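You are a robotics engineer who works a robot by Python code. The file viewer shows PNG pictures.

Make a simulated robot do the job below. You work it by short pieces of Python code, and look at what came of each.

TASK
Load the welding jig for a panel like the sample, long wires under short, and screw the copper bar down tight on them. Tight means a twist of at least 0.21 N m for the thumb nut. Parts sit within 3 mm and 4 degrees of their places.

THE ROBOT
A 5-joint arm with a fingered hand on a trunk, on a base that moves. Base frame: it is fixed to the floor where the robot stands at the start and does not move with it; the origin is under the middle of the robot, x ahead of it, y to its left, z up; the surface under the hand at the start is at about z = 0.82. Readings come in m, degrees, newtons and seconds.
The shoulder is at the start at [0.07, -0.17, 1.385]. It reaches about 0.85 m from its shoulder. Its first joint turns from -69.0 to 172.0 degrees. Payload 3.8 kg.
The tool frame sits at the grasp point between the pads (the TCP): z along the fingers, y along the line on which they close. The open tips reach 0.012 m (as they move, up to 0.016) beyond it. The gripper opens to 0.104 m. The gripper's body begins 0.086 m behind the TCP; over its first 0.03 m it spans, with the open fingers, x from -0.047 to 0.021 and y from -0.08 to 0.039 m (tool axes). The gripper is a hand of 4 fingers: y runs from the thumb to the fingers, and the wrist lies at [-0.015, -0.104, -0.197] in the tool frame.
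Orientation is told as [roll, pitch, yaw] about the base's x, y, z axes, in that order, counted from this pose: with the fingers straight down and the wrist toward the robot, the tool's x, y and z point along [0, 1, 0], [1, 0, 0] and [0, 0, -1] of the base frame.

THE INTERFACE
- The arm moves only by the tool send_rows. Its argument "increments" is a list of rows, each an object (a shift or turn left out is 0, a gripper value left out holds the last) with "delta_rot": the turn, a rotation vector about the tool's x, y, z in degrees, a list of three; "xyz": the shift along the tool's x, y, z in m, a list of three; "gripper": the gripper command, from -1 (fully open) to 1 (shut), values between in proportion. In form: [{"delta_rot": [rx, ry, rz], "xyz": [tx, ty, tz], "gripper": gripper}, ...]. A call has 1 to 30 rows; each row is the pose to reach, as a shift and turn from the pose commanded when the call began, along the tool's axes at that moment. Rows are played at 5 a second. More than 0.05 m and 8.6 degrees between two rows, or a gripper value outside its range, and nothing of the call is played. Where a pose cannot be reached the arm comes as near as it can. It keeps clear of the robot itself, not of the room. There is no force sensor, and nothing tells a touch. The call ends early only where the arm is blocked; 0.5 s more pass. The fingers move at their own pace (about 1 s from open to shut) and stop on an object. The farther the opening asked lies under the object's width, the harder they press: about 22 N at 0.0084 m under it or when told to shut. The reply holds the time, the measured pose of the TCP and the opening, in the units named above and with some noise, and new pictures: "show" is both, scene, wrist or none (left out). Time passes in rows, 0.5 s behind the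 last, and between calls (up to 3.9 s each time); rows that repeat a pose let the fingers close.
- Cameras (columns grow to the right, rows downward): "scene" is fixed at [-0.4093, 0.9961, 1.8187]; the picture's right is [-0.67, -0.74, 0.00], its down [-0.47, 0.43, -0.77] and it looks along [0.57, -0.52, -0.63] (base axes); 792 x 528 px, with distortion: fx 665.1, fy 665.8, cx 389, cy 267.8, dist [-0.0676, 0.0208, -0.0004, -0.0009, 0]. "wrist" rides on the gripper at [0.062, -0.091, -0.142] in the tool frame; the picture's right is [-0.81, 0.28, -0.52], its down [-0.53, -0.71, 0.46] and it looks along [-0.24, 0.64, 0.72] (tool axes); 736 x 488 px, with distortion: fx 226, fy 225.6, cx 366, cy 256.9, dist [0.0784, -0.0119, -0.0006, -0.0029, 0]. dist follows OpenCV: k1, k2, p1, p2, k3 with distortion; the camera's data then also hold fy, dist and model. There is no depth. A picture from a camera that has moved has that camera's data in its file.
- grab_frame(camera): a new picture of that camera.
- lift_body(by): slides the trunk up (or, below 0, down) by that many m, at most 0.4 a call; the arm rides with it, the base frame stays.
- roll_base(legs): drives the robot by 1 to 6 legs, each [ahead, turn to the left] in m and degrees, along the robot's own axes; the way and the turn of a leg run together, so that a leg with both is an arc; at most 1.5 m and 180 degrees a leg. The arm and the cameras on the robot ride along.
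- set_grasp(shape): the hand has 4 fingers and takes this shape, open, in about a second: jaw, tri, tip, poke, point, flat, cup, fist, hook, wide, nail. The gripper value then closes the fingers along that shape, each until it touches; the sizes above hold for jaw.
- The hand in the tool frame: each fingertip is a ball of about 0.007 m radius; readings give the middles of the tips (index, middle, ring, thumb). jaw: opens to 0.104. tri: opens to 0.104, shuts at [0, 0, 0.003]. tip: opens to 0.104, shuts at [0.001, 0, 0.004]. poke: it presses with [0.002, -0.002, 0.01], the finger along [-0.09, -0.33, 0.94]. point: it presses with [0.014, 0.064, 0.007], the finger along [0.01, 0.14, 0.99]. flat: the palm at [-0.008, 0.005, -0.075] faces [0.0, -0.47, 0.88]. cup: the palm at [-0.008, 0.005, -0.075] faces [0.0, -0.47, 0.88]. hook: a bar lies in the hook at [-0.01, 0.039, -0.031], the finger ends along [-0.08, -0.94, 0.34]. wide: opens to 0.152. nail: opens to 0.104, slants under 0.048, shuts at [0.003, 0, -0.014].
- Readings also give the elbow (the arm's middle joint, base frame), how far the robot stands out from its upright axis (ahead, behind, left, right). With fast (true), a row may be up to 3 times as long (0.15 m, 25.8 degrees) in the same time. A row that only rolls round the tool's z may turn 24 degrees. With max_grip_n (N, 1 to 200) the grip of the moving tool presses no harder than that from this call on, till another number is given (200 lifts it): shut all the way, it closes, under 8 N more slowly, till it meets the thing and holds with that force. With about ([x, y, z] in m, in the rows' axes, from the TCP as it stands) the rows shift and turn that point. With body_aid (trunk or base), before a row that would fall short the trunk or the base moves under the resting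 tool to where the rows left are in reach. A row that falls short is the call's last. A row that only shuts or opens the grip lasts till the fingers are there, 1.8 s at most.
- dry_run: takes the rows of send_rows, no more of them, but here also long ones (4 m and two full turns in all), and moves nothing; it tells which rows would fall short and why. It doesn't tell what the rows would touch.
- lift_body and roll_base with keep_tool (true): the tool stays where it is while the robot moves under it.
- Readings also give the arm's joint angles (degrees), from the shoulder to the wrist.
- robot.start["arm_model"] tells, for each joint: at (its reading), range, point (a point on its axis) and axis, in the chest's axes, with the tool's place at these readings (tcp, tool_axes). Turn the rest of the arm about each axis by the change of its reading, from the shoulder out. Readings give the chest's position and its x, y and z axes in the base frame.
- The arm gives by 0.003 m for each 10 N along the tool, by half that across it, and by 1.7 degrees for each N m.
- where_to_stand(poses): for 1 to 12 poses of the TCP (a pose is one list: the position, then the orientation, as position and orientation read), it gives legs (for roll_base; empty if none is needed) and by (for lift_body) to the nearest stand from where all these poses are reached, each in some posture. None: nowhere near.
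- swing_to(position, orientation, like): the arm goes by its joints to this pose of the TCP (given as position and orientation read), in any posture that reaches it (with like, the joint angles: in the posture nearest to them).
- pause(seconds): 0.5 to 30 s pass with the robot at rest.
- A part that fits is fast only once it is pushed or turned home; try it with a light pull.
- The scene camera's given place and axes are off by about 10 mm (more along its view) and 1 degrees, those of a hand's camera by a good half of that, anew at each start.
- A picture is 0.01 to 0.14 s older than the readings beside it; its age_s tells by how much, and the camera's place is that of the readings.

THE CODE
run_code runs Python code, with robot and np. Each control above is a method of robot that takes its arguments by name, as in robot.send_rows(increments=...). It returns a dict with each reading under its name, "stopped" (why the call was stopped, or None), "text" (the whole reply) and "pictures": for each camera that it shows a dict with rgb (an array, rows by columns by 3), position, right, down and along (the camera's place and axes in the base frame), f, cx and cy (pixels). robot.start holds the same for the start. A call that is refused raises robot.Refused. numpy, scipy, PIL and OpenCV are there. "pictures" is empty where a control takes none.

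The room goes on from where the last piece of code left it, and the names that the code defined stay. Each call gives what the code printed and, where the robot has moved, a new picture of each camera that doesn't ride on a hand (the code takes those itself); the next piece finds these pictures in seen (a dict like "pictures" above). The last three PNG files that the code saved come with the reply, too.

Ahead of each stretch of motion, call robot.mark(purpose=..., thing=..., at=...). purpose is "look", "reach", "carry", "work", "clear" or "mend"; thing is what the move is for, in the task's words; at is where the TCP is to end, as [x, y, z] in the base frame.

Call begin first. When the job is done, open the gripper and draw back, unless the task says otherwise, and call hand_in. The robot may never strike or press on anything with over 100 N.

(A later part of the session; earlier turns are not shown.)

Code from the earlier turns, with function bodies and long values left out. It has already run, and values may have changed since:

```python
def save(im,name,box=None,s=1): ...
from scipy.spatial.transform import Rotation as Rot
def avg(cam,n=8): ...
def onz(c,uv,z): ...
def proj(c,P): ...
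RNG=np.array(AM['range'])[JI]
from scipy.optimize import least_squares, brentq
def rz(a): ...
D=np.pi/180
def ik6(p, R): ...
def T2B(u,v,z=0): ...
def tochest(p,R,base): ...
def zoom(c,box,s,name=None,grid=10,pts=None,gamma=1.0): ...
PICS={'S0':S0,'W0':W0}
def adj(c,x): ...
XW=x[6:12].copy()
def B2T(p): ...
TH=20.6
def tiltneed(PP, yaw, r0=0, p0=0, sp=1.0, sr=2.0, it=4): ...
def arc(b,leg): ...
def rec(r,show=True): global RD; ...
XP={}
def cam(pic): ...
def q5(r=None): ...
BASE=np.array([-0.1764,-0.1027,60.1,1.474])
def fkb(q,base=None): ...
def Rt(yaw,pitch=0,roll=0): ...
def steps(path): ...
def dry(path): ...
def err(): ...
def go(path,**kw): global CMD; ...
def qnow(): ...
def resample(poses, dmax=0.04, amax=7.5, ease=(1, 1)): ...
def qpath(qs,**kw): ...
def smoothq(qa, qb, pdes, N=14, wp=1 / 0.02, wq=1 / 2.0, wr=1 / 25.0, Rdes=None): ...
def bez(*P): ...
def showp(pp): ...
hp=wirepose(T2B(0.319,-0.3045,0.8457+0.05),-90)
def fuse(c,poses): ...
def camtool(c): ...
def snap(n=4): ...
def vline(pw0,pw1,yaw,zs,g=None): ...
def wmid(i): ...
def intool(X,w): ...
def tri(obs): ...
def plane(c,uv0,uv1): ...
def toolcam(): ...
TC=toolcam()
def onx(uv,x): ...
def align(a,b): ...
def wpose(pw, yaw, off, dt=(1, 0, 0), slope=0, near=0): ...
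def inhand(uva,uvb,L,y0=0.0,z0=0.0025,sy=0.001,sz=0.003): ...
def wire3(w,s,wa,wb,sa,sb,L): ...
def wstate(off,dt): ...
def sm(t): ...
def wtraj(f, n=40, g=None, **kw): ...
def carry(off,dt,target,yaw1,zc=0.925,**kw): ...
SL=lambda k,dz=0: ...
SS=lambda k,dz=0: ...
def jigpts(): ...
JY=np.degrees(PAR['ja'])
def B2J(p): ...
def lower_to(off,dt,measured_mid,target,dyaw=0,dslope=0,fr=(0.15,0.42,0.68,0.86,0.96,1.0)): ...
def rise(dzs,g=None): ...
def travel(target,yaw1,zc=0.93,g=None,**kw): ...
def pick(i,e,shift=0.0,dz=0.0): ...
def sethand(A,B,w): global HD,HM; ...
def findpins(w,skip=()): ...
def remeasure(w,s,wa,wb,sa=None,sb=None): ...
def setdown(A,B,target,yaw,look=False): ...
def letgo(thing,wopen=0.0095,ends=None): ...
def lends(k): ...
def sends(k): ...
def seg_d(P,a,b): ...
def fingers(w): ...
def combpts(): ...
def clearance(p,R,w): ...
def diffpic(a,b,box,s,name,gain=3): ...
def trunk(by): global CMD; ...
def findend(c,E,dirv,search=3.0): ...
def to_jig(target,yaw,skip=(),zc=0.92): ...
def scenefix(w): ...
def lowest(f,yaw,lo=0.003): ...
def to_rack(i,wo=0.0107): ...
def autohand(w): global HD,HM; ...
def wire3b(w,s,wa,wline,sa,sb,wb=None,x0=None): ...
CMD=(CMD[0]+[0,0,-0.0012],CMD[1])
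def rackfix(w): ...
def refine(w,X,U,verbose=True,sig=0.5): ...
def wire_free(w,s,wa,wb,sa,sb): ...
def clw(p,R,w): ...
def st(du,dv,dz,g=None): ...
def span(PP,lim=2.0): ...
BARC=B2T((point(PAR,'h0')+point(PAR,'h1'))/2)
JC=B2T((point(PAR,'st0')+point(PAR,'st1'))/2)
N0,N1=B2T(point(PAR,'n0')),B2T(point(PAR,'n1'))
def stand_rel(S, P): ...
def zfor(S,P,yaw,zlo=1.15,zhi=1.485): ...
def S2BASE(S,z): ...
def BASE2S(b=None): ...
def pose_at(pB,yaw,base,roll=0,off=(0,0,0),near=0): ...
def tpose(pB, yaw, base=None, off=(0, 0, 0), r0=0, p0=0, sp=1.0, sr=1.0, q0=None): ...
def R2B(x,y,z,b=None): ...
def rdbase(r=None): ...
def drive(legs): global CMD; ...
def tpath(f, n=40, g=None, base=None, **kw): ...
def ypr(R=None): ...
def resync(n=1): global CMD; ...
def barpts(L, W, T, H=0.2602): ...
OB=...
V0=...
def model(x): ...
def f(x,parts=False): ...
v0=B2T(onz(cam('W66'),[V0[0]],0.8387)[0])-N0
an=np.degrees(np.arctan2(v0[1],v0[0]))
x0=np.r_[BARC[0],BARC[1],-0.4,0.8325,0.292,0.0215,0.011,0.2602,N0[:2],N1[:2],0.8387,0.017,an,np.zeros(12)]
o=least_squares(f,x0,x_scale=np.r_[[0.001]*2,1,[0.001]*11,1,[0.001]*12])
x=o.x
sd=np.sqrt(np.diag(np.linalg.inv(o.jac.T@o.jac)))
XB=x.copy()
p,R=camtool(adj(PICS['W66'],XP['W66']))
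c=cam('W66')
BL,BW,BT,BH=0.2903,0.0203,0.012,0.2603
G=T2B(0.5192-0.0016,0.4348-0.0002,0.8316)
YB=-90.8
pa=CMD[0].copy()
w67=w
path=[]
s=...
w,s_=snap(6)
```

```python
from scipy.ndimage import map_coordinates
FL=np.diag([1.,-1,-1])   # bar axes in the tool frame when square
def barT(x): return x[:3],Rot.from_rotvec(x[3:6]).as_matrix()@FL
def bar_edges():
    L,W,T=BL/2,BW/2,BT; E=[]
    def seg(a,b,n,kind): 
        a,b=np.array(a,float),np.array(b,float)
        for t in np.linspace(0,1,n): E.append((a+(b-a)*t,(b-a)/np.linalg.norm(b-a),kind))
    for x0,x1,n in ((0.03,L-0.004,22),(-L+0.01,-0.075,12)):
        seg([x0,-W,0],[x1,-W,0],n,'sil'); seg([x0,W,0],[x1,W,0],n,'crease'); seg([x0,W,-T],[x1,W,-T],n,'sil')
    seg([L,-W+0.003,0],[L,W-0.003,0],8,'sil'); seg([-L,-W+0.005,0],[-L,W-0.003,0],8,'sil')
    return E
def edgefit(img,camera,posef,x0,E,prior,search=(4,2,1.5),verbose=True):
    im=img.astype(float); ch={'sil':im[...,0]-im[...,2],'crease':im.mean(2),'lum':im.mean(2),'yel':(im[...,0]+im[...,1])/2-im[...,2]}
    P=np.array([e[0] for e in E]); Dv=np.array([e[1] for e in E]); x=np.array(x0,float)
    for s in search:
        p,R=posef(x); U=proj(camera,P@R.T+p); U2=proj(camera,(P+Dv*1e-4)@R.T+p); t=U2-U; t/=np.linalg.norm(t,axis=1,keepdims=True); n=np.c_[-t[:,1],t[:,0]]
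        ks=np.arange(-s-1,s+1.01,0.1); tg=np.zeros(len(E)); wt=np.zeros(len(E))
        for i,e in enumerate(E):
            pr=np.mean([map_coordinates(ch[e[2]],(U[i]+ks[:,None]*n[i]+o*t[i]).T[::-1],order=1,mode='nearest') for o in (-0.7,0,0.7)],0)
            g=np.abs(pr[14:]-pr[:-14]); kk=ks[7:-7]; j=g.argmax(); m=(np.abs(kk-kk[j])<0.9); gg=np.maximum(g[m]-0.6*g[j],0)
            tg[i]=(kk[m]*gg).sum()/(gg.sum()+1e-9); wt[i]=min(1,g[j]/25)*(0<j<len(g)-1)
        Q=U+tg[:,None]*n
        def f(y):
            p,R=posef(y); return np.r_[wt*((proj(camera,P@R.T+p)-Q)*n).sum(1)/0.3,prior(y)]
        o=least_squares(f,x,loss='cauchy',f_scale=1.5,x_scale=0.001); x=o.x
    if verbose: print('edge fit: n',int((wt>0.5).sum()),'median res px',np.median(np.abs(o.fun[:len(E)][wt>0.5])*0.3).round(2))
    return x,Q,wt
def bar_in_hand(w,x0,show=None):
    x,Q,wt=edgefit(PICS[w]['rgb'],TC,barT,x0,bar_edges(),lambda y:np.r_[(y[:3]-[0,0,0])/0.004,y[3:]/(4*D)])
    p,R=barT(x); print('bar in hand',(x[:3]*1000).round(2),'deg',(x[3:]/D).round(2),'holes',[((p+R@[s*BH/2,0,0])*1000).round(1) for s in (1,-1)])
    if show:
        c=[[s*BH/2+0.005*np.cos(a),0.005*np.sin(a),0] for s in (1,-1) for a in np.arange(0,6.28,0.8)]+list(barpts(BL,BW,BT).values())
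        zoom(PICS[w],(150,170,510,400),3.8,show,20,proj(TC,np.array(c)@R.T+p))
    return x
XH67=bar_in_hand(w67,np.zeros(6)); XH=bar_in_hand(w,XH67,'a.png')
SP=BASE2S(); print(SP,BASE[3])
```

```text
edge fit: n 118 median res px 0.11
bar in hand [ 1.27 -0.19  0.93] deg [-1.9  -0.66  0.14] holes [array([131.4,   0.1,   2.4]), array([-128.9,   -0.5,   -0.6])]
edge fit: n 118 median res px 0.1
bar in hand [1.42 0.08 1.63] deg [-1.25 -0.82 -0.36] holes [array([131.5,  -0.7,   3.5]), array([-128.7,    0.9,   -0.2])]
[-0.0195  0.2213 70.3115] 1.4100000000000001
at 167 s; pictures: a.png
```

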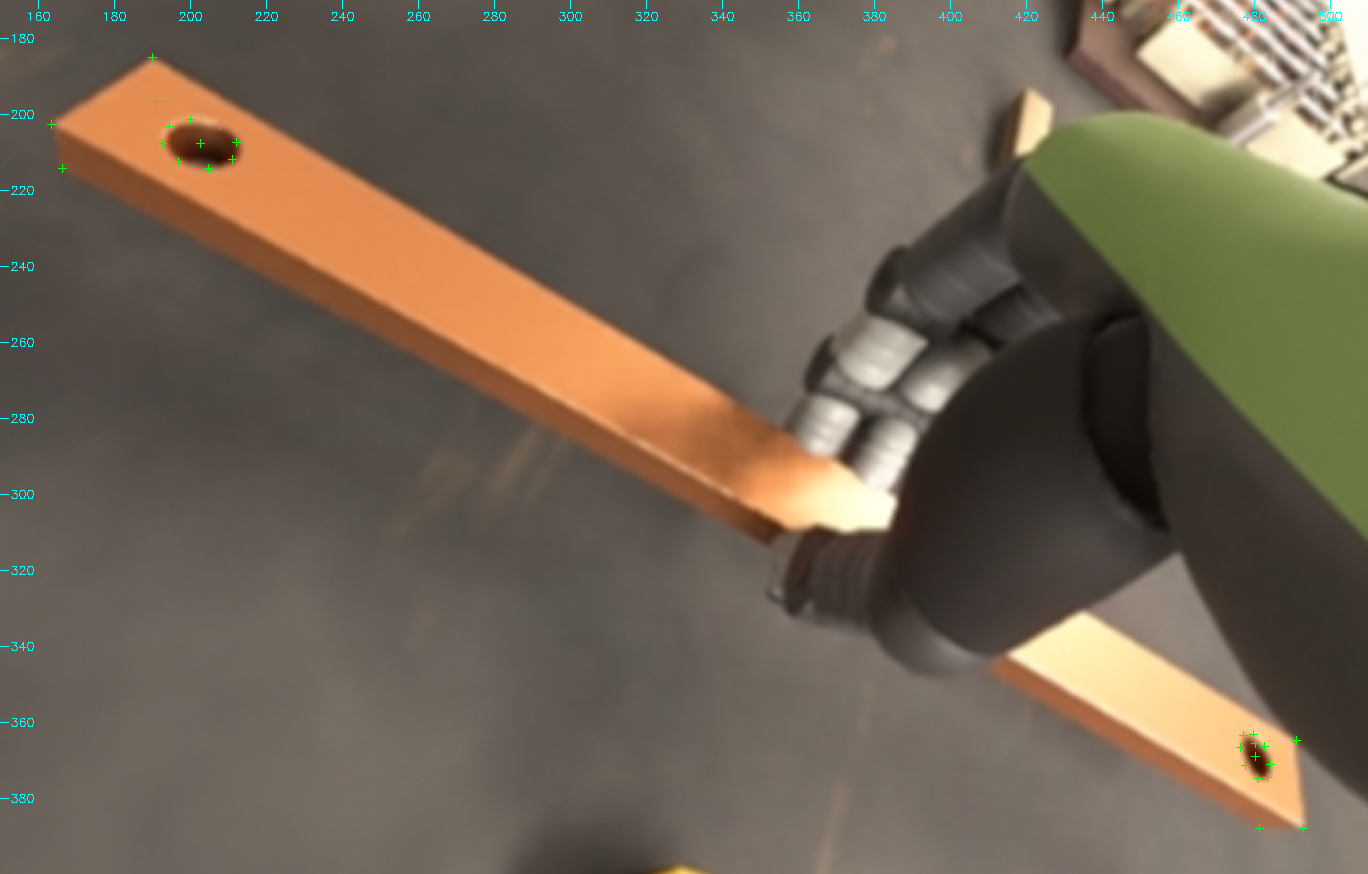

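```python
r=rec(robot.pause(seconds=2.0)); print(r['fingertips']); w,s_=snap(6); XH2=bar_in_hand(w,XH)
# stands for placing: one reverse arc
SP=BASE2S(); out=[]
for L in np.arange(-0.38,-0.1,0.02):
    for a in np.arange(-45,1,2.5):
        S=arc(SP,(L,a)); b=S2BASE(S,BASE[3]); hs=[tpose(T2B(JC[0],JC[1],z),JY,b,sr=0.2) for z in (0.905,0.872)]
        if all(h is not None for h in hs): out.append((max(abs(hs[0][2][0]),abs(hs[1][2][0])),L,a,S,stand_rel(S,JC),hs[0][2],hs[1][2],hs[1][3]))
for o in sorted(out,key=lambda a:a[0])[:25]: print(round(o[1],2),o[2],o[3].round(3),o[4].round(3),o[5].round(1),o[6].round(1),o[7].round(0))
```

```text
stopped: None | t 168.8 pos [0.3319, 0.5893, 0.8574] ori [-0.4, -2.1, -70.0] w 0.0145 q [24.0, 23.3, 0.0, 50.5, 0.0, -109.9, 144.4] base [-0.0984, 0.1997, 91.0] chest [-0.0949, 0.2023, 1.4134]
[[0.0095, 0.0134, 0.0036], [-0.0092, 0.0139, 0.0028], [-0.0255, -0.0042, -0.0647], [0.0001, -0.0151, 0.0018]]
pictures 69
edge fit: n 118 median res px 0.11
bar in hand [ 1.3  -0.08  1.48] deg [-1.65 -2.61  1.53] holes [array([131.3,   3.5,   7.4]), array([-128.7,   -3.6,   -4.4])]
-0.12 -42.5 [-0.096  0.133 27.812] [ 0.303 -0.358] [-0.4 -0. ] [0.6 0. ] [-34.  37. 113. -51.  57.]
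-0.1 -45.0 [-0.085  0.149 25.312] [ 0.301 -0.354] [-0.7 -0. ] [0.1 0. ] [-35.  37. 113. -49.  55.]
-0.16 -40.0 [-0.12   0.101 30.312] [ 0.323 -0.355] [-0.8 -0. ] [0.6 0. ] [-29.  34. 112. -54.  55.]
-0.2 -37.5 [-0.142  0.067 32.812] [ 0.344 -0.352] [-0.6 -0. ] [1. 0.] [-25.  31. 110. -58.  53.]
-0.14 -40.0 [-0.107  0.116 30.312] [ 0.305 -0.361] [-0.1 -0. ] [1.1 0. ] [-33.  37. 113. -53.  58.]
-0.18 -37.5 [-0.129  0.083 32.812] [ 0.326 -0.359] [-0.4 -0. ] [1.1 0. ] [-28.  34. 111. -56.  57.]
-0.18 -40.0 [-0.132  0.086 30.312] [ 0.342 -0.348] [-1.1 -0. ] [0.4 0. ] [-26.  31. 110. -56.  52.]
-0.14 -42.5 [-0.109  0.118 27.812] [ 0.321 -0.351] [-1.2 -0. ] [0.1 0. ] [-30.  34. 112. -52.  53.]
-0.2 -40.0 [-0.145  0.071 30.312] [ 0.36  -0.341] [-1.2 -0. ] [0.5 0. ] [-22.  29. 109. -58.  48.]
-0.24 -45.0 [-0.177  0.048 25.312] [ 0.427 -0.302] [-0.6 -0. ] [1.2 0.1] [-10.  19. 102. -61.  34.]
-0.24 -42.5 [-0.173  0.044 27.812] [ 0.412 -0.315] [-0.6 -0. ] [1.2 0.1] [-12.  22. 104. -61.  39.]
-0.24 -40.0 [-0.17   0.04  30.312] [ 0.397 -0.328] [-0.5 -0. ] [1.3 0. ] [-15.  24. 105. -61.  43.]
-0.1 -42.5 [-0.084  0.147 27.812] [ 0.285 -0.365] [0.7 0. ] [1.4 0. ] [-38.  40. 114. -49.  60.]
-0.16 -37.5 [-0.117  0.098 32.812] [ 0.307 -0.365] [0.2 0. ] [1.5 0. ] [-32.  36. 112. -55.  60.]
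-0.24 -37.5 [-0.166  0.037 32.812] [ 0.381 -0.34 ] [-0.3 -0. ] [1.5 0. ] [-17.  27. 106. -61.  47.]
-0.22 -45.0 [-0.163  0.062 25.312] [ 0.409 -0.309] [-1.5 -0.1] [0.3 0. ] [-13.  22. 105. -59.  37.]
-0.22 -35.0 [-0.15   0.049 35.312] [ 0.346 -0.357] [-0.2 -0. ] [1.5 0. ] [-24.  31. 109. -60.  55.]
-0.2 -35.0 [-0.139  0.064 35.312] [ 0.328 -0.363] [-0. -0.] [1.6 0. ] [-27.  34. 111. -58.  58.]
-0.12 -45.0 [-0.098  0.135 25.312] [ 0.319 -0.347] [-1.6 -0. ] [-0.5 -0. ] [-31.  34. 112. -50.  51.]
-0.16 -42.5 [-0.122  0.103 27.812] [ 0.34  -0.343] [-1.6 -0. ] [-0.2 -0. ] [-27.  31. 111. -54.  50.]
-0.12 -40.0 [-0.095  0.131 30.312] [ 0.287 -0.368] [0.9 0. ] [1.7 0. ] [-37.  39. 113. -51.  62.]
-0.18 -42.5 [-0.135  0.088 27.812] [ 0.358 -0.336] [-1.8 -0. ] [-0.2 -0. ] [-23.  29. 109. -56.  47.]
-0.18 -35.0 [-0.127  0.08  35.312] [ 0.309 -0.369] [0.4 0. ] [1.8 0. ] [-31.  36. 112. -56.  62.]
-0.14 -37.5 [-0.105  0.114 32.812] [ 0.288 -0.371] [1. 0.] [2. 0.] [-36.  39. 113. -53.  64.]
-0.26 -37.5 [-0.178  0.021 32.812] [ 0.4   -0.333] [0.2 0. ] [2.1 0.1] [-13.  24. 104. -63.  45.]
at 169 s; pictures: scene
```

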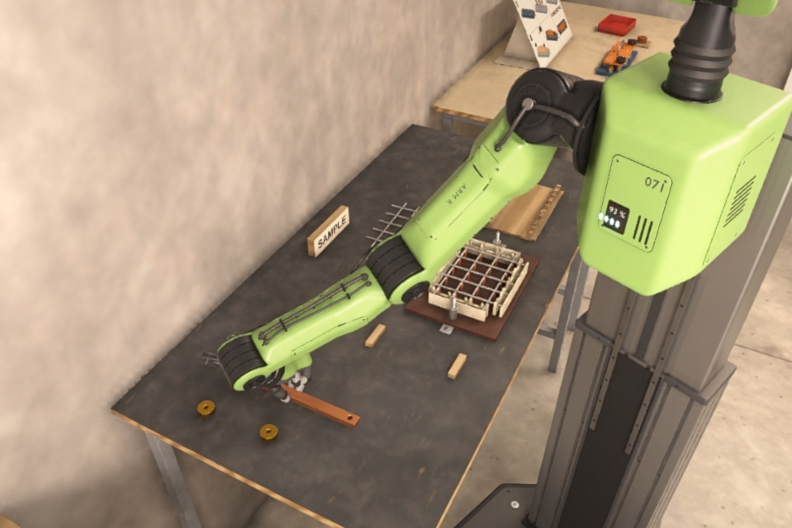

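```python
r=rec(robot.pause(seconds=2.0)); print(r['fingertips']); w,s_=snap(6); XH3=bar_in_hand(w,XH2,'a.png')
zoom(PICS[w],(335,255,425,355),11,'b.png',10)
```

```text
stopped: None | t 170.8 pos [0.3318, 0.5893, 0.8574] ori [-0.4, -2.1, -70.0] w 0.0139 q [24.0, 23.3, 0.0, 50.5, 0.0, -109.9, 144.4] base [-0.0984, 0.1997, 91.0] chest [-0.0949, 0.2023, 1.4134]
[[0.0095, 0.0134, 0.0036], [-0.0092, 0.0139, 0.0028], [-0.0255, -0.0042, -0.0647], [0.0001, -0.0151, 0.0018]]
pictures 70
edge fit: n 118 median res px 0.1
bar in hand [ 1.5  -0.32  1.53] deg [-1.63 -1.82 -0.56] holes [array([131.6,  -1.5,   5.7]), array([-128.6,    0.9,   -2.6])]
at 171 s; pictures: scene, a.png, b.png
```

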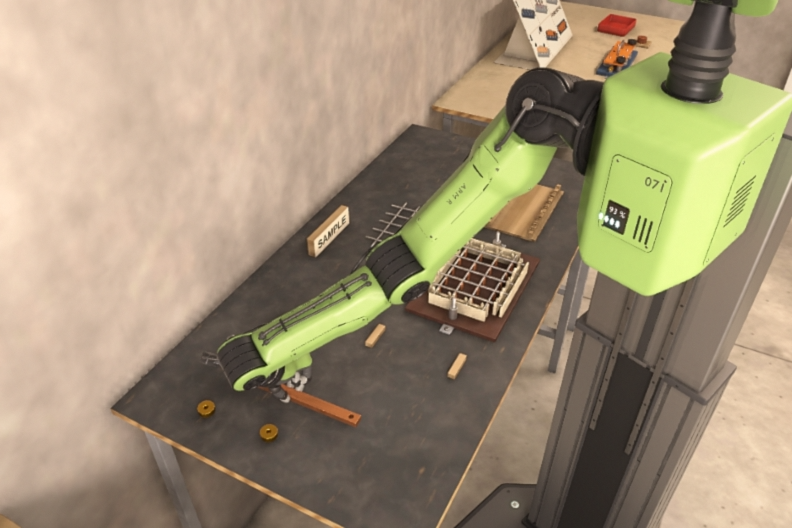

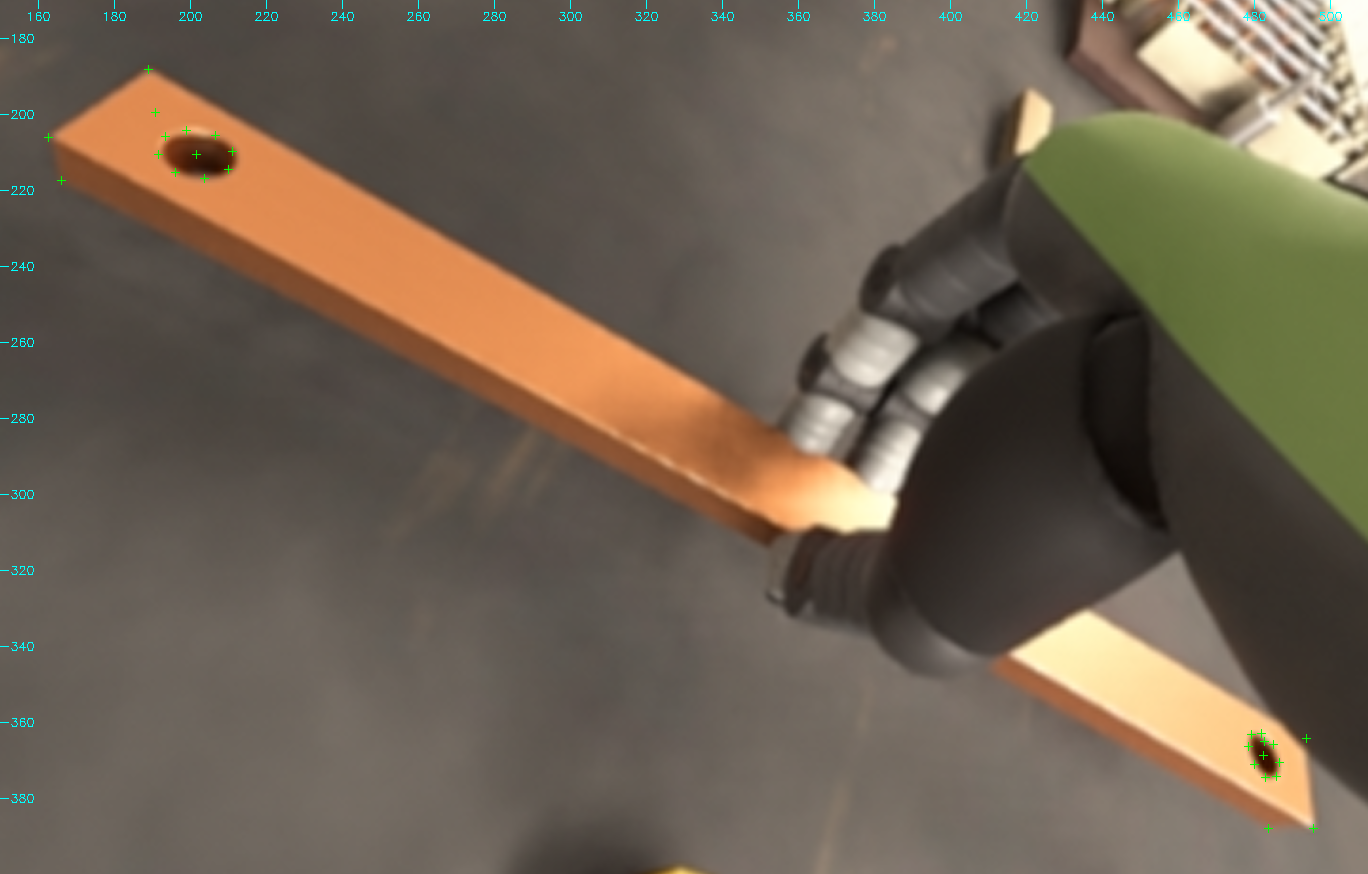

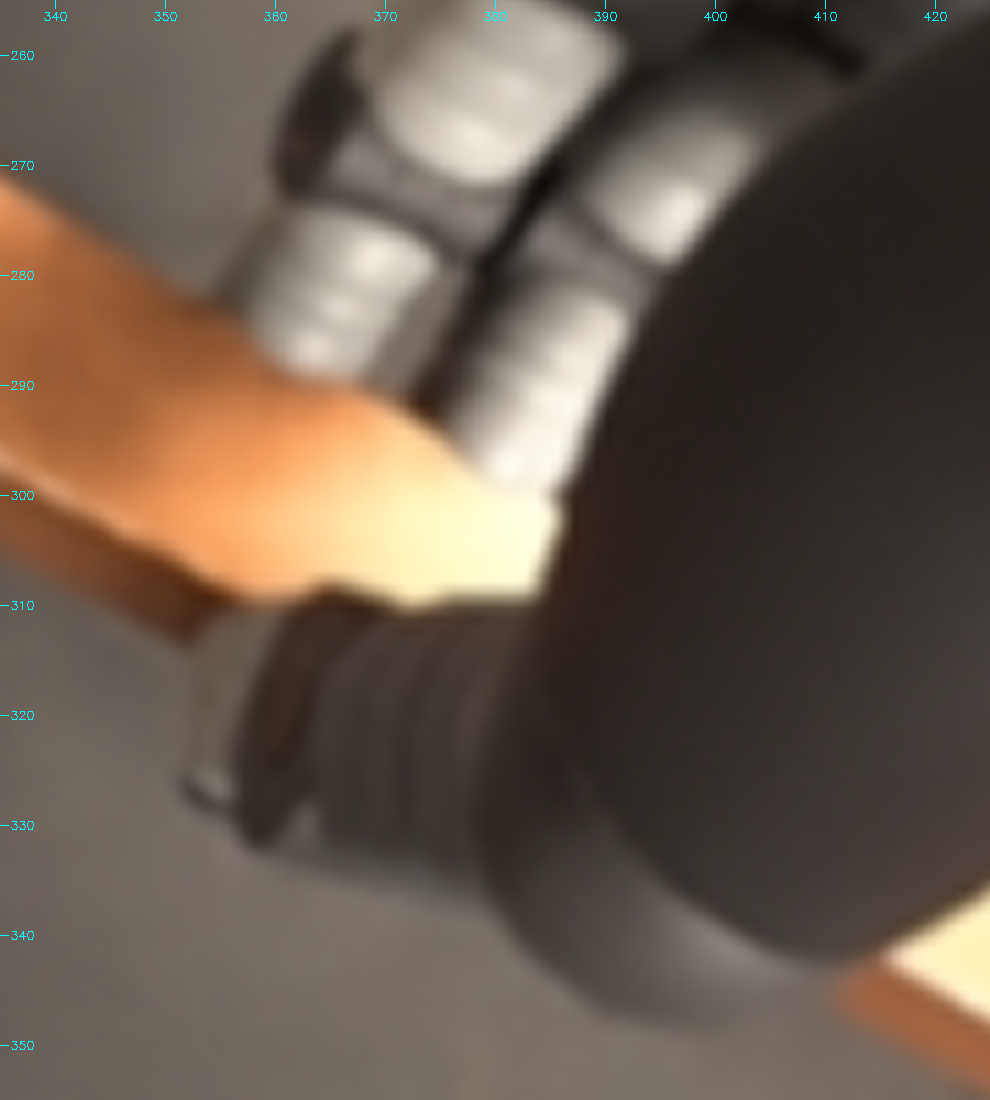

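```python
x=XH3
for i in range(6):
    r=robot.pause(seconds=0.5); rec(r,False); PICS['Wt']=avg('wrist',2); print(r['time'],r['gripper_width'],r['fingertips'][:2],PICS['Wt'].get('age_s')); x=bar_in_hand('Wt',x)
XH=x
```

```text
171.3 0.0135 [[0.0085, 0.0132, 0.0044], [-0.008, 0.0143, 0.004]] 0.131
edge fit: n 102 median res px 0.1
bar in hand [-2.62  0.08  1.97] deg [-1.69  1.04 -2.27] holes [array([127.4,  -5.1,  -0.3]), array([-132.6,    5.3,    4.2])]
171.8 0.0135 [[0.0085, 0.0132, 0.0044], [-0.008, 0.0143, 0.004]] 0.108
edge fit: n 110 median res px 0.1
bar in hand [-0.46  0.27  2.44] deg [-1.34  0.88 -2.36] holes [array([129.6,  -5.1,   0.5]), array([-130.5,    5.6,    4.4])]
172.3 0.0135 [[0.0085, 0.0132, 0.0044], [-0.008, 0.0143, 0.004]] 0.118
edge fit: n 117 median res px 0.1
bar in hand [ 1.51 -0.16  1.78] deg [-1.08  0.27 -2.21] holes [array([131.6,  -5.2,   1.2]), array([-128.5,    4.9,    2.3])]
172.8 0.0138 [[0.0084, 0.0147, 0.0044], [-0.009, 0.014, 0.0032]] 0.128
edge fit: n 118 median res px 0.1
bar in hand [ 1.44 -0.24  1.71] deg [-1.46 -0.25 -1.31] holes [array([131.6,  -3.2,   2.3]), array([-128.7,    2.7,    1.1])]
173.3 0.0138 [[0.0084, 0.0147, 0.0044], [-0.009, 0.014, 0.0032]] 0.138
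edge fit: n 118 median res px 0.1
bar in hand [ 1.54 -0.32  1.66] deg [-1.64 -1.14 -0.46] holes [array([131.7,  -1.3,   4.3]), array([-128.6,    0.7,   -0.9])]
173.8 0.0138 [[0.0084, 0.0147, 0.0044], [-0.009, 0.014, 0.0032]] 0.115
edge fit: n 118 median res px 0.1
bar in hand [ 1.56 -0.36  1.57] deg [-1.74 -1.5  -0.39] holes [array([131.7,  -1.2,   5. ]), array([-128.5,    0.5,   -1.8])]
at 174 s; pictures: scene
```

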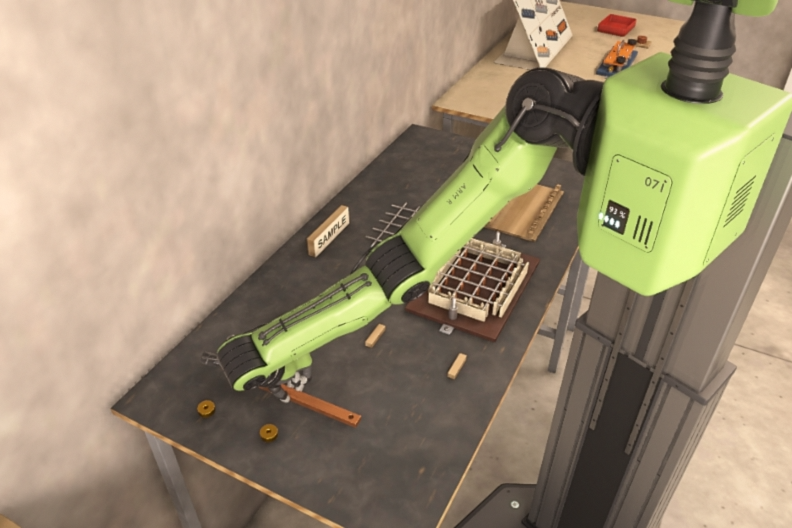

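```python
def watch(n,x,dt=0.5):
    for i in range(n):
        r=robot.pause(seconds=dt); rec(r,False); PICS['Wt']=avg('wrist',2)
        x,Q,wt=edgefit(PICS['Wt']['rgb'],TC,barT,x,bar_edges(),lambda y:np.r_[(y[:3]-[0.0015,0,0.0015])/0.002,y[3:]/(4*D)],search=(8,5,3,1.5),verbose=False)
        print(r['time'],r['gripper_width'],(x[:3]*1000).round(2),(x[3:]/D).round(2),int((wt>0.5).sum()))
    return x
go([(CMD[0],CMD[1],None)],max_grip_n=13)
XH=watch(8,XH)
```

```text
stopped: None | t 174.5 pos [0.3318, 0.5893, 0.8573] ori [-0.4, -2.1, -70.0] w 0.0131 q [24.0, 23.3, 0.0, 50.5, 0.0, -109.9, 144.4] base [-0.0984, 0.1997, 91.0] chest [-0.0949, 0.2023, 1.4134]
  off (mm) [0.2 0.4 0.7] deg [-0.3   0.42  0.18] tips [[0.0084, 0.0147, 0.0044], [-0.009, 0.0146, 0.0039], [-0.0255, -0.0042, -0.0647], [-0.001, -0.016, 0.0023]]
   ["joints allow a turn about the tool's z of: [0.0, 0.0]"]
175.0 0.0142 [ 1.48 -0.77  2.15] [-1.3  -1.83  0.43] 118
175.5 0.0142 [ 1.78 -0.65  2.22] [-1.3  -1.68 -0.54] 118
176.0 0.0142 [ 1.87 -0.65  2.23] [-1.31 -1.75 -0.37] 118
176.5 0.0142 [ 1.78 -0.64  2.25] [-1.22 -1.67 -0.44] 118
177.0 0.0142 [ 1.76 -0.66  2.21] [-1.19 -1.68 -0.45] 118
177.5 0.0142 [ 1.72 -0.68  2.18] [-1.19 -1.67 -0.45] 118
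178.0 0.0147 [ 1.8  -0.67  2.18] [-1.29 -1.73 -0.44] 118
178.5 0.0148 [ 1.62 -0.67  2.22] [-1.   -1.35 -0.17] 118
at 179 s; pictures: scene
```

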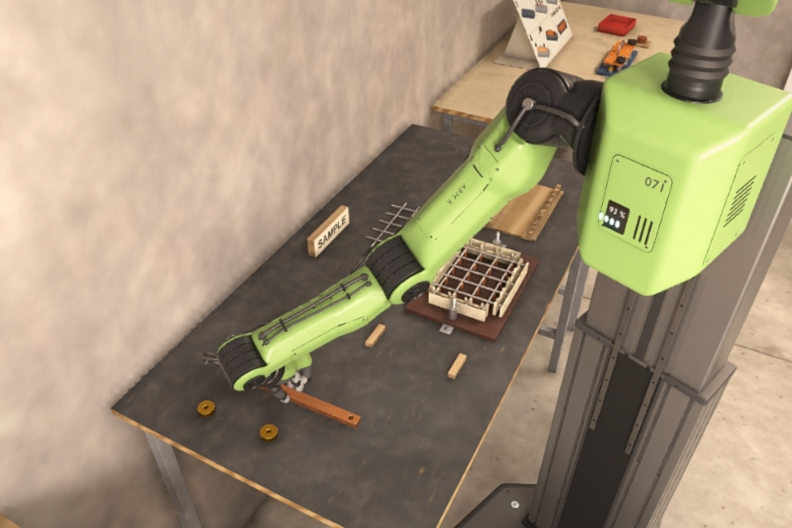

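```python
N0=np.array([XB[8],XB[9],0.8381]); N1=np.array([XB[10],XB[11],0.8381])
LEG=(-0.2,-37.); SQ=arc(SP,LEG); rel=stand_rel(SQ,JC); print(SQ,rel)
pb=R2B(rel[0],rel[1],0.932); yb=JY-SQ[2]+SP[2]; y0,p0,r0=ypr(); pa=CMD[0].copy(); print(B2T(pb),yb)
def f(t):
    zz=sm(min(1,t/0.55)*0.5+0.5)*2-1 if False else 1-(1-min(1,t/0.62))**1.5
    hh=sm(max(0,(t-0.15)/0.85))
    return dict(pB=pa+(pb-pa)*[hh,hh,zz],yaw=y0+(yb-y0)*t,sr=0.3)
path=tpath(f,dmax=0.025,amax=6.5)
hp,hR=barT(XH); BP=np.array([[x,y,-BT] for x in np.linspace(-BL/2,BL/2,30) for y in (-BW/2,BW/2)])@hR.T+hp
for a in path:
    Pw=np.array([B2T(q) for q in BP@a[1].T+a[0]]); d=min(np.hypot(np.maximum(0,np.hypot(*(Pw[:,:2]-n[:2]).T)-0.016),np.maximum(0,Pw[:,2]-n[2])).min() for n in (N0,N1))
    print(B2T(a[0]).round(3),np.round(ypr(a[1]),1),'low',Pw[:,2].min().round(3),'to nuts',round(d,3))
r=dry(path)
```

```text
[-0.141   0.0668 33.3115] [ 0.3409 -0.3545]
[0.4292 0.4229 0.932 ] 36.6642197810368
Traceback (most recent call last):
  File "code120", line 8, in <module>
    path=tpath(f,dmax=0.025,amax=6.5)
  File "code109", line 6, in tpath
    if s is None: raise ValueError(f'no pose at {t}')
                  ^^^^^^^^^^^^^^^^^^^^^^^^^^^^^^^^^^^
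ValueError: no pose at 0.9750000000000001
at 179 s; pictures: none, as the robot has not moved
```

```python
for t in np.linspace(0,1,11):
    d=f(t); s=tpose(**d); 
    x,q,c=tiltneed(np.array([tochest(d['pB'],np.eye(3),BASE)[0]]),d['yaw']-SP[2],sp=1,sr=0.3,it=8)
    print(round(t,2),None if s is None else (s[2].round(1),s[3].round(0)),x.round(1),q.round(0))
```

```text
0.0 (array([-2. ,  0.1]), array([  24.,   23.,   51., -110.,  145.])) [[-2.   0.1]] [[  24.   23.   51. -110.  145.]]
0.1 (array([ 1.7, -0.1]), array([  16.,   25.,   68., -112.,  135.])) [[ 1.7 -0.1]] [[  16.   25.   68. -112.  135.]]
0.2 (array([ 4. , -0.1]), array([  10.,   27.,   79., -111.,  125.])) [[ 4.  -0.1]] [[  10.   27.   79. -111.  125.]]
0.3 (array([ 5.3, -0.1]), array([   6.,   28.,   89., -110.,  116.])) [[ 5.3 -0.1]] [[   6.   28.   89. -110.  116.]]
0.4 (array([ 6., -0.]), array([   1.,   30.,   97., -108.,  107.])) [[ 6. -0.]] [[   1.   30.   97. -108.  107.]]
0.5 (array([6.1, 0. ]), array([  -4.,   31.,  105., -105.,   98.])) [[6.1 0. ]] [[  -4.   31.  105. -105.   98.]]
0.6 (array([5.9, 0.1]), array([  -9.,   32.,  111., -100.,   90.])) [[5.9 0.1]] [[  -9.   32.  111. -100.   90.]]
0.7 (array([5.3, 0.1]), array([-14.,  32., 115., -94.,  82.])) [[5.3 0.1]] [[-14.  32. 115. -94.  82.]]
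0.8 (array([3.9, 0.1]), array([-18.,  33., 119., -87.,  74.])) [[3.9 0.1]] [[-18.  33. 119. -87.  74.]]
0.9 (array([1.5, 0.1]), array([-23.,  35., 121., -77.,  67.])) [[1.5 0.1]] [[-23.  35. 121. -77.  67.]]
1.0 None [[nan nan]] [[-16. -32. 117. -89. -28.]]
at 179 s; pictures: none, as the robot has not moved
```

```python
def tiltsens(S,P,yaw,zc,zs,r0=0):
    rel=stand_rel(S,P); ds=[(0,0,0),(.008,0,0),(-.008,0,0),(0,.008,0),(0,-.008,0)]
    PP=np.array([[rel[0]+a,rel[1]+b,z-zc] for a,b,_ in ds for z in zs]); out=[]
    for dy in (-2,0,2):
        x,q,c=tiltneed(PP,yaw-S[2]+dy,r0=r0,sp=1,sr=0.3,it=6); out.append(np.nan_to_num(c,nan=99))
    return np.max(out)
out=[]
for L in np.arange(-0.40,-0.1,0.02):
    for a in np.arange(-45,1,2.):
        S=arc(SP,(L,a)); out.append((tiltsens(S,JC,JY,BASE[3],(0.872,0.905)),L,a,S,stand_rel(S,JC)))
for o in sorted(out,key=lambda a:a[0])[:14]: print(round(o[0],1),round(o[1],2),o[2],o[3].round(3),o[4].round(3))
```

```text
1.7 -0.12 -43.0 [-0.097  0.133 27.312] [ 0.306 -0.355]
1.9 -0.1 -45.0 [-0.085  0.149 25.312] [ 0.301 -0.354]
1.9 -0.14 -41.0 [-0.108  0.117 29.312] [ 0.312 -0.357]
2.2 -0.1 -43.0 [-0.084  0.148 27.312] [ 0.288 -0.363]
2.3 -0.16 -39.0 [-0.119  0.1   31.312] [ 0.317 -0.359]
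2.3 -0.16 -41.0 [-0.121  0.102 29.312] [ 0.33 -0.35]
2.3 -0.12 -41.0 [-0.095  0.132 29.312] [ 0.293 -0.364]
2.5 -0.14 -39.0 [-0.106  0.115 31.312] [ 0.298 -0.365]
2.6 -0.14 -43.0 [-0.11   0.118 27.312] [ 0.324 -0.348]
2.8 -0.16 -37.0 [-0.117  0.098 33.312] [ 0.304 -0.367]
2.8 -0.12 -45.0 [-0.098  0.135 25.312] [ 0.319 -0.347]
3.1 -0.1 -41.0 [-0.083  0.147 29.312] [ 0.275 -0.371]
3.1 -0.12 -39.0 [-0.094  0.13  31.312] [ 0.28  -0.372]
3.2 -0.14 -37.0 [-0.105  0.113 33.312] [ 0.285 -0.373]
at 179 s; pictures: none, as the robot has not moved
```

```python
LEG=(-0.14,-41.); SQ=arc(SP,LEG); rel=stand_rel(SQ,JC); print(SQ,rel)
pb=R2B(rel[0],rel[1],0.928); yb=JY-SQ[2]+SP[2]-4; print(B2T(pb),yb)
def f(t):
    zz=1-(1-min(1,t/0.62))**1.5; hh=sm(max(0,(t-0.1)/0.9))
    return dict(pB=pa+(pb-pa)*[hh,hh,zz],yaw=y0+(yb-y0)*t,sr=0.3)
path=tpath(f,dmax=0.025,amax=6.5)
for a in path:
    Pw=np.array([B2T(q) for q in BP@a[1].T+a[0]]); d=min(np.hypot(np.maximum(0,np.hypot(*(Pw[:,:2]-n[:2]).T)-0.016),np.maximum(0,Pw[:,2]-n[2])).min() for n in (N0,N1))
    print(B2T(a[0]).round(3),np.round(ypr(a[1]),1),'low',Pw[:,2].min().round(3),'to nuts',round(d,3))
r=dry(path)
```

```text
[-0.1079  0.1166 29.3115] [ 0.3116 -0.3571]
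[0.4217 0.3944 0.928 ] 36.66421978103679
Traceback (most recent call last):
  File "code123", line 6, in <module>
    path=tpath(f,dmax=0.025,amax=6.5)
  File "code109", line 6, in tpath
    if s is None: raise ValueError(f'no pose at {t}')
                  ^^^^^^^^^^^^^^^^^^^^^^^^^^^^^^^^^^^
ValueError: no pose at 0.925
at 179 s; pictures: none, as the robot has not moved
```

```python
for t in (0.7,0.8,0.85,0.9,0.95,1.0):
    d=f(t); row=[]
    for pit in (-9,-6,-3,0,3,6,9):
        R=Rt(d['yaw'],pit,0); c=ik6(*tochest(d['pB'],R,BASE)); row.append(round(c[0][1],1))
    print(t,row,ik6(*tochest(d['pB'],Rt(d['yaw'],0,0),BASE))[0][0].round(0))
bq=S2BASE(SQ,BASE[3])
for z in (0.93,0.92,0.91,0.9,0.885,0.872):
    row=[]
    for pit in (-9,-6,-3,0,3,6,9):
        c=ik6(*tochest(T2B(JC[0],JC[1],z),Rt(JY,pit,0),bq)); row.append(round(c[0][1],1))
    rr=[round(ik6(*tochest(T2B(JC[0],JC[1],z),Rt(JY,0,ro),bq))[0][1],1) for ro in (-4,-2,0,2,4)]
    print(z,row,'roll',rr)
```

```text
0.7 [np.float64(22.6), np.float64(19.1), np.float64(14.9), np.float64(9.8), np.float64(4.1), np.float64(-2.2), np.float64(-8.4)] [-26.  46. 118. -94. 101.]
0.8 [np.float64(22.4), np.float64(20.3), np.float64(16.7), np.float64(10.8), np.float64(2.6), np.float64(-6.3), np.float64(-14.3)] [-35.  53. 122. -85. 100.]
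0.85 [np.float64(20.0), np.float64(19.4), np.float64(17.4), np.float64(11.5), np.float64(0.2), np.float64(-11.5), np.float64(-20.1)] [-40.  59. 123. -80. 101.]
0.9 [np.float64(13.8), np.float64(14.3), np.float64(15.7), np.float64(13.2), np.float64(-7.5), np.float64(-22.4), np.float64(-29.1)] [-48.  70. 124. -75. 108.]
0.95 [np.float64(3.0), np.float64(1.3), np.float64(-1.0), np.float64(-9.9), np.float64(-44.2), np.float64(-41.3), np.float64(-40.9)] [ -97.  155.  124.  -72. -160.]
1.0 [np.float64(-10.4), np.float64(-15.8), np.float64(-25.5), np.float64(-44.7), np.float64(-61.3), np.float64(-57.0), np.float64(-51.8)] [-100. -158.  124.  -76. -106.]
0.93 [np.float64(-18.7), np.float64(-25.3), np.float64(-35.5), np.float64(-50.0), np.float64(-61.7), np.float64(-61.4), np.float64(-56.6)] roll [np.float64(-41.5), np.float64(-47.2), np.float64(-50.0), np.float64(-51.8), np.float64(-53.0)]
0.92 [np.float64(-17.1), np.float64(-23.2), np.float64(-32.6), np.float64(-46.8), np.float64(-60.5), np.float64(-62.2), np.float64(-57.5)] roll [np.float64(-34.9), np.float64(-42.8), np.float64(-46.8), np.float64(-49.2), np.float64(-50.8)]
0.91 [np.float64(-15.5), np.float64(-21.2), np.float64(-29.9), np.float64(-43.4), np.float64(-58.8), np.float64(-63.0), np.float64(-58.4)] roll [np.float64(-29.1), np.float64(-38.4), np.float64(-43.4), np.float64(-46.5), np.float64(-48.6)]
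0.9 [np.float64(-14.0), np.float64(-19.3), np.float64(-27.4), np.float64(-40.2), np.float64(-56.5), np.float64(-63.5), np.float64(-59.4)] roll [np.float64(-24.3), np.float64(-34.3), np.float64(-40.2), np.float64(-43.8), np.float64(-46.3)]
0.885 [np.float64(-11.8), np.float64(-16.7), np.float64(-23.9), np.float64(-35.5), np.float64(-52.4), np.float64(-63.8), np.float64(-61.1)] roll [np.float64(-18.5), np.float64(-28.8), np.float64(-35.5), np.float64(-39.9), np.float64(-43.0)]
0.872 [np.float64(-10.1), np.float64(-14.6), np.float64(-21.2), np.float64(-31.8), np.float64(-48.3), np.float64(-63.2), np.float64(-62.5)] roll [np.float64(-14.5), np.float64(-24.7), np.float64(-31.8), np.float64(-36.7), np.float64(-40.2)]
at 179 s; pictures: none, as the robot has not moved
```

```python
def npose(pB,yaw,q0,base=None,off=(0,0,0),A=None,p0=0,r0=0,sp=1.0,sr=1.0,sy=0.01):
    # tool point off at pB; frame (tool*A) at table yaw; pitch and roll as near p0,r0 as five joints allow
    base=BASE if base is None else base; A=np.eye(3) if A is None else A; off=np.array(off,float); Rd=Rt(yaw,p0,r0); ax=rz((yaw+TH)*D)
    def f(q):
        p,R=fkb(q,base); e=ax.T@Rot.from_matrix(R@A@Rd.T).as_rotvec(degrees=True)
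        return np.r_[(p+R@off-pB)/2e-5,e[0]/sr,e[1]/sp,e[2]/sy]
    o=least_squares(f,np.clip(q0,RNG[:,0]+0.6,RNG[:,1]-0.6),bounds=(RNG[:,0]+0.5,RNG[:,1]-0.5),xtol=1e-9,ftol=1e-10,max_nfev=400); q=o.x; p,R=fkb(q,base)
    if np.linalg.norm(p+R@off-pB)>3e-4: return None
    return p,R,np.array(ypr(R@A))[[1,2,0]],q
def npath(f,n=30,g=None,q0=None,base=None,**kw):
    q=qnow() if q0 is None else q0; P=[]
    for t in np.linspace(0,1,n+1):
        s=npose(q0=q,base=base,**f(t))
        if s is None: raise ValueError(f'no pose at {t}')
        q=s[3]; P.append(s)
    out=[]
    for i in resample(P,**kw):
        s=npose(q0=P[int(round(i))][3],base=base,**f(i/n)); out.append((s[0],s[1],g(i/n) if callable(g) else g))
    npath.q=s[3]; npath.P=P
    return out
def qnow():
    def f(q):
        p,R=fkb(q); return np.r_[(p-CMD[0])/1e-3,Rot.from_matrix(R@CMD[1].T).as_rotvec(degrees=True)/0.3]
    return least_squares(f,q5()).x
yb=JY-SQ[2]+SP[2]
path=npath(f,dmax=0.025,amax=6.5)
for a in path:
    Pw=np.array([B2T(q) for q in BP@a[1].T+a[0]]); d=min(np.hypot(np.maximum(0,np.hypot(*(Pw[:,:2]-n[:2]).T)-0.016),np.maximum(0,Pw[:,2]-n[2])).min() for n in (N0,N1))
    print(B2T(a[0]).round(3),np.round(ypr(a[1]),1),'low',Pw[:,2].min().round(3),'to nuts',round(d,3))
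print(npath.q); r=dry(path)
q=npath.q
for z in (0.93,0.91,0.9,0.885,0.872):
    s=npose(T2B(JC[0],JC[1],z),JY,q,bq,sr=0.3); print(z,s[2].round(1),s[3].round(1))
```

```text
Traceback (most recent call last):
  File "code125", line 28, in <module>
    Pw=np.array([B2T(q) for q in BP@a[1].T+a[0]]); d=min(np.hypot(np.maximum(0,np.hypot(*(Pw[:,:2]-n[:2]).T)-0.016),np.maximum(0,Pw[:,2]-n[2])).min() for n in (N0,N1))
                                 ^^
NameError: name 'BP' is not defined
at 179 s; pictures: none, as the robot has not moved
```

```python
hp,hR=barT(XH); BP=np.array([[x,y,-BT] for x in np.linspace(-BL/2,BL/2,30) for y in (-BW/2,BW/2)])@hR.T+hp
for a in path:
    Pw=np.array([B2T(q) for q in BP@a[1].T+a[0]]); d=min(np.hypot(np.maximum(0,np.hypot(*(Pw[:,:2]-n[:2]).T)-0.016),np.maximum(0,Pw[:,2]-n[2])).min() for n in (N0,N1))
    print(B2T(a[0]).round(3),np.round(ypr(a[1]),1),'low',Pw[:,2].min().round(3),'to nuts',round(d,3))
print(npath.q); r=dry(path)
q=npath.q
for z in (0.93,0.91,0.9,0.885,0.872):
    s=npose(T2B(JC[0],JC[1],z),JY,q,bq,sr=0.3); print(z,s[2].round(1),s[3].round(1))
```

```text
[0.518 0.435 0.86 ] [-88.4  -1.2   0.1] low 0.842 to nuts 0.058
[0.518 0.435 0.865] [-83.9   0.2  -0. ] low 0.848 to nuts 0.053
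[0.518 0.435 0.873] [-77.9   1.7  -0.1] low 0.855 to nuts 0.04
[0.517 0.434 0.88 ] [-71.8   3.   -0.1] low 0.862 to nuts 0.032
[0.515 0.433 0.887] [-65.7   4.   -0.1] low 0.869 to nuts 0.032
[0.512 0.432 0.894] [-59.5   4.7  -0.1] low 0.875 to nuts 0.039
[0.507 0.43  0.9  ] [-53.3   5.3  -0.1] low 0.881 to nuts 0.044
[0.502 0.428 0.905] [-47.    5.6  -0.1] low 0.887 to nuts 0.052
[0.495 0.425 0.911] [-40.8   5.8  -0. ] low 0.892 to nuts 0.061
[0.489 0.422 0.916] [-34.6   5.9  -0. ] low 0.897 to nuts 0.062
[0.482 0.419 0.92 ] [-28.3   5.8   0. ] low 0.902 to nuts 0.065
[0.474 0.416 0.924] [-22.1   5.7   0. ] low 0.905 to nuts 0.068
[0.466 0.413 0.926] [-15.9   5.4   0.1] low 0.908 to nuts 0.071
[0.459 0.41  0.928] [-9.6  5.1  0.1] low 0.91 to nuts 0.073
[0.452 0.407 0.928] [-3.4  4.8  0.1] low 0.91 to nuts 0.079
[0.445 0.404 0.928] [2.8 4.4 0.1] low 0.91 to nuts 0.088
[0.439 0.401 0.928] [9.  3.8 0.1] low 0.91 to nuts 0.099
[0.433 0.399 0.928] [15.2  3.1  0.1] low 0.91 to nuts 0.111
[0.429 0.397 0.928] [21.4  2.2  0.1] low 0.91 to nuts 0.122
[0.425 0.396 0.928] [27.5  1.2  0. ] low 0.91 to nuts 0.132
[0.423 0.395 0.928] [33.6  0.1  0. ] low 0.91 to nuts 0.139
[0.422 0.394 0.928] [38.2 -0.9 -0. ] low 0.91 to nuts 0.143
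[0.422 0.394 0.928] [40.7 -1.4 -0. ] low 0.91 to nuts 0.145
[-36.4472  44.7143 123.281  -59.1775  65.7257]
23 rows, max step [0.0089 6.2349] every row is in reach
0.93 [-1.5 -0.  -0.3] [-36.6  45.1 123.7 -59.4  66.1]
0.91 [-0.7 -0.  -0.3] [-35.   41.4 119.9 -57.1  62.3]
0.9 [-0.3 -0.  -0.3] [-34.2  39.7 117.9 -56.   60.6]
0.885 [ 0.2  0.  -0.3] [-33.   37.3 115.  -54.2  58.2]
0.872 [ 0.7  0.  -0.3] [-32.   35.5 112.3 -52.6  56.2]
at 179 s; pictures: scene
```

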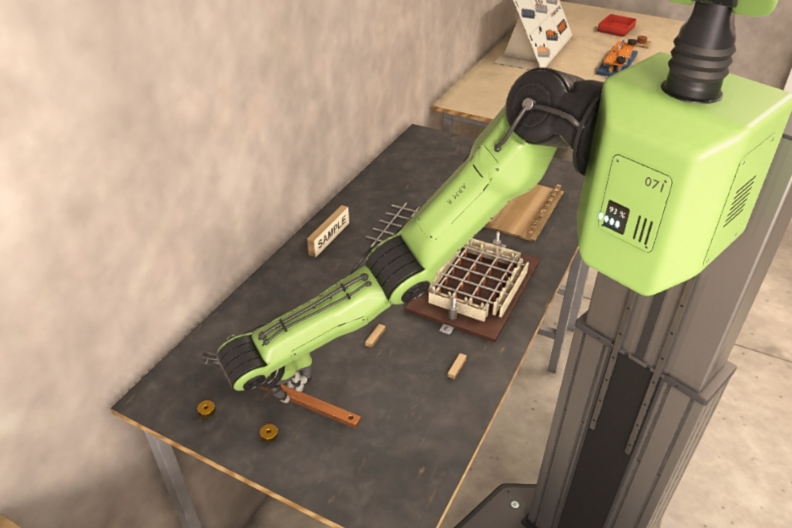

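```python
def barnow(w,x0=None,show=None):
    global XH
    x,Q,wt=edgefit(PICS[w]['rgb'],TC,barT,XH if x0 is None else x0,bar_edges(),lambda y:np.r_[(y[:3]-[0.0017,-0.0005,0.002])/0.002,y[3:]/(4*D)],search=(8,5,3,1.5)); XH=x
    p,R=barT(x); print('bar in hand',(x[:3]*1000).round(2),'deg',(x[3:]/D).round(2))
    if show:
        c=[[s*BH/2+0.005*np.cos(a),0.005*np.sin(a),0] for s in (1,-1) for a in np.arange(0,6.28,0.8)]+list(barpts(BL,BW,BT).values())
        zoom(PICS[w],(150,170,510,400),3.8,show,20,proj(TC,np.array(c)@R.T+p))
    return x
go(path); w,s_=snap(4); barnow(w,show='a.png')
```

```text
stopped: None | t 183.6 pos [0.2585, 0.5197, 0.9284] ori [-0.2, -1.3, 61.5] w 0.0001 q [-35.9, 44.0, 0.0, 122.7, 0.0, -59.0, 64.7] base [-0.0984, 0.1997, 91.0] chest [-0.0949, 0.2013, 1.4129]
  off (mm) [2.5 2.2 0.4] deg [-0.15 -0.11  0.23] tips [[0.0084, 0.0039, 0.0042], [-0.0093, 0.0025, 0.0033], [-0.0257, -0.0045, -0.065], [-0.0002, -0.003, 0.0013]]
   ["joints allow a turn about the tool's z of: [0.0, 0.0]"]
pictures 71
edge fit: n 5 median res px 0.18
bar in hand [ 1.31 -1.7   0.7 ] deg [-0.61 -3.15  0.85]
at 184 s; pictures: scene, a.png
```

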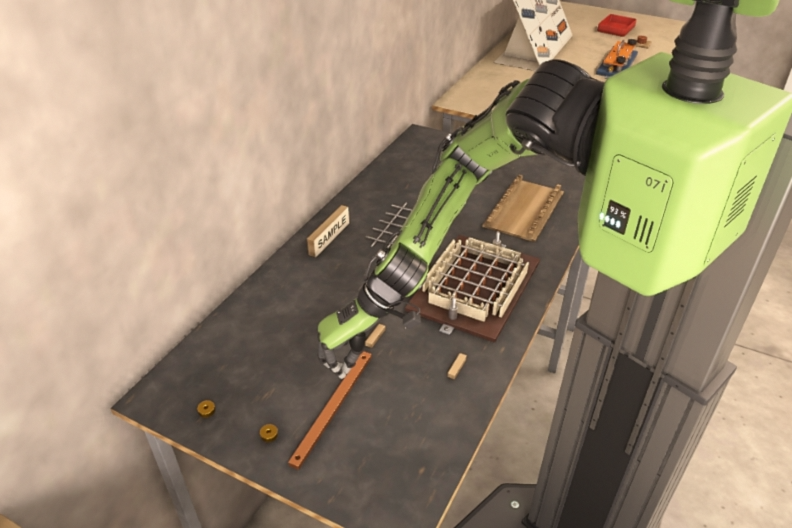

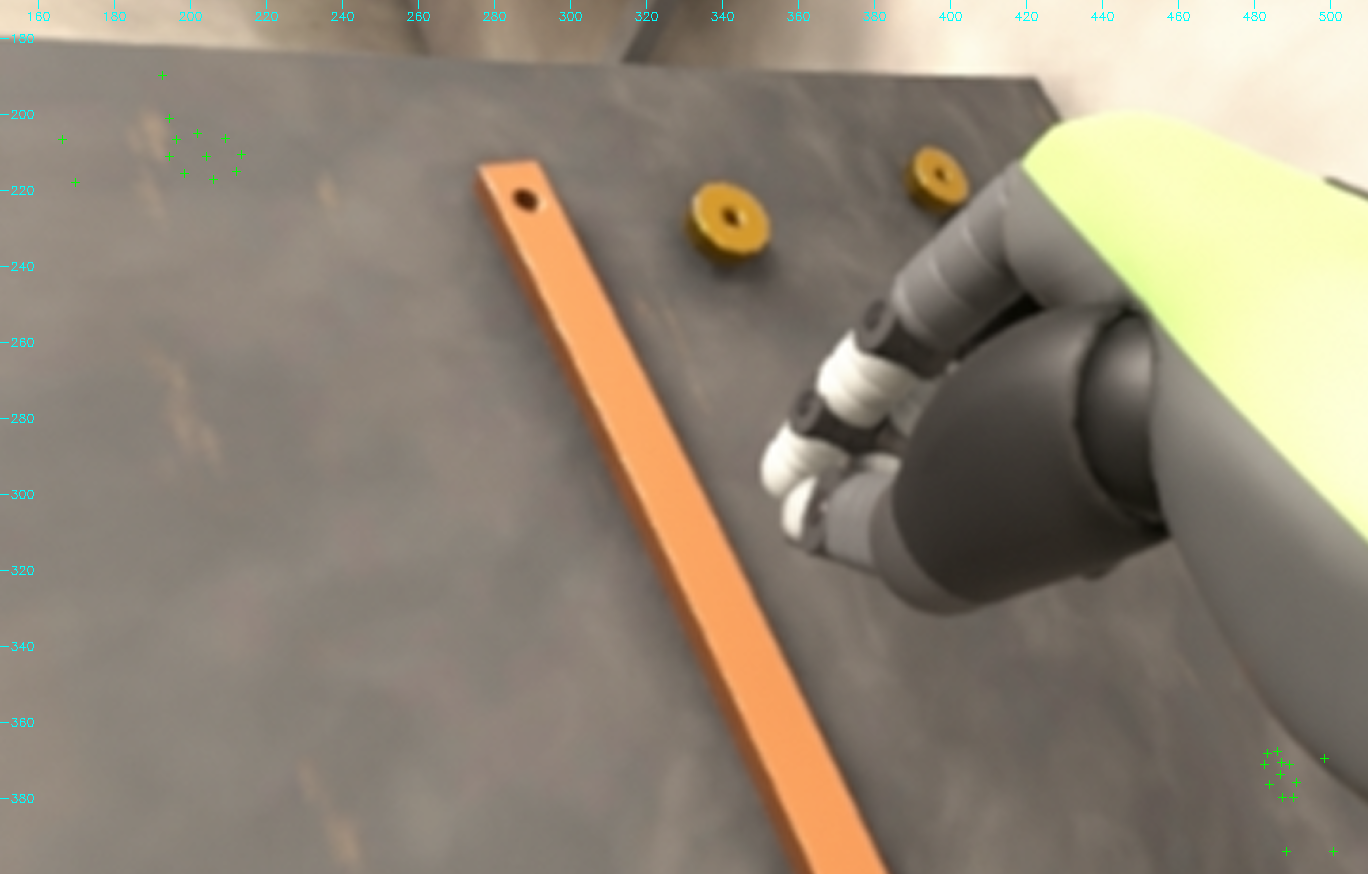

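```python
w,s_=snap(8)
d=np.abs(PICS[s_]['rgb'].astype(float)-PICS['S62']['rgb'].astype(float)).max(2)
a=zoom(PICS['S62'],(180,300,480,480),3,None,20); b=zoom(PICS[s_],(180,300,480,480),3,None,20); save(np.vstack([a,b]),'a.png')
zoom(PICS[w],(200,170,520,488),3.6,'b.png',20)
a=zoom(PICS['S62'],(350,310,400,370),12,None,5); b=zoom(PICS[s_],(350,310,400,370),12,None,5); save(np.hstack([a,b]),'c.png')
```

```text
pictures 72
at 184 s; pictures: a.png, b.png, c.png
```

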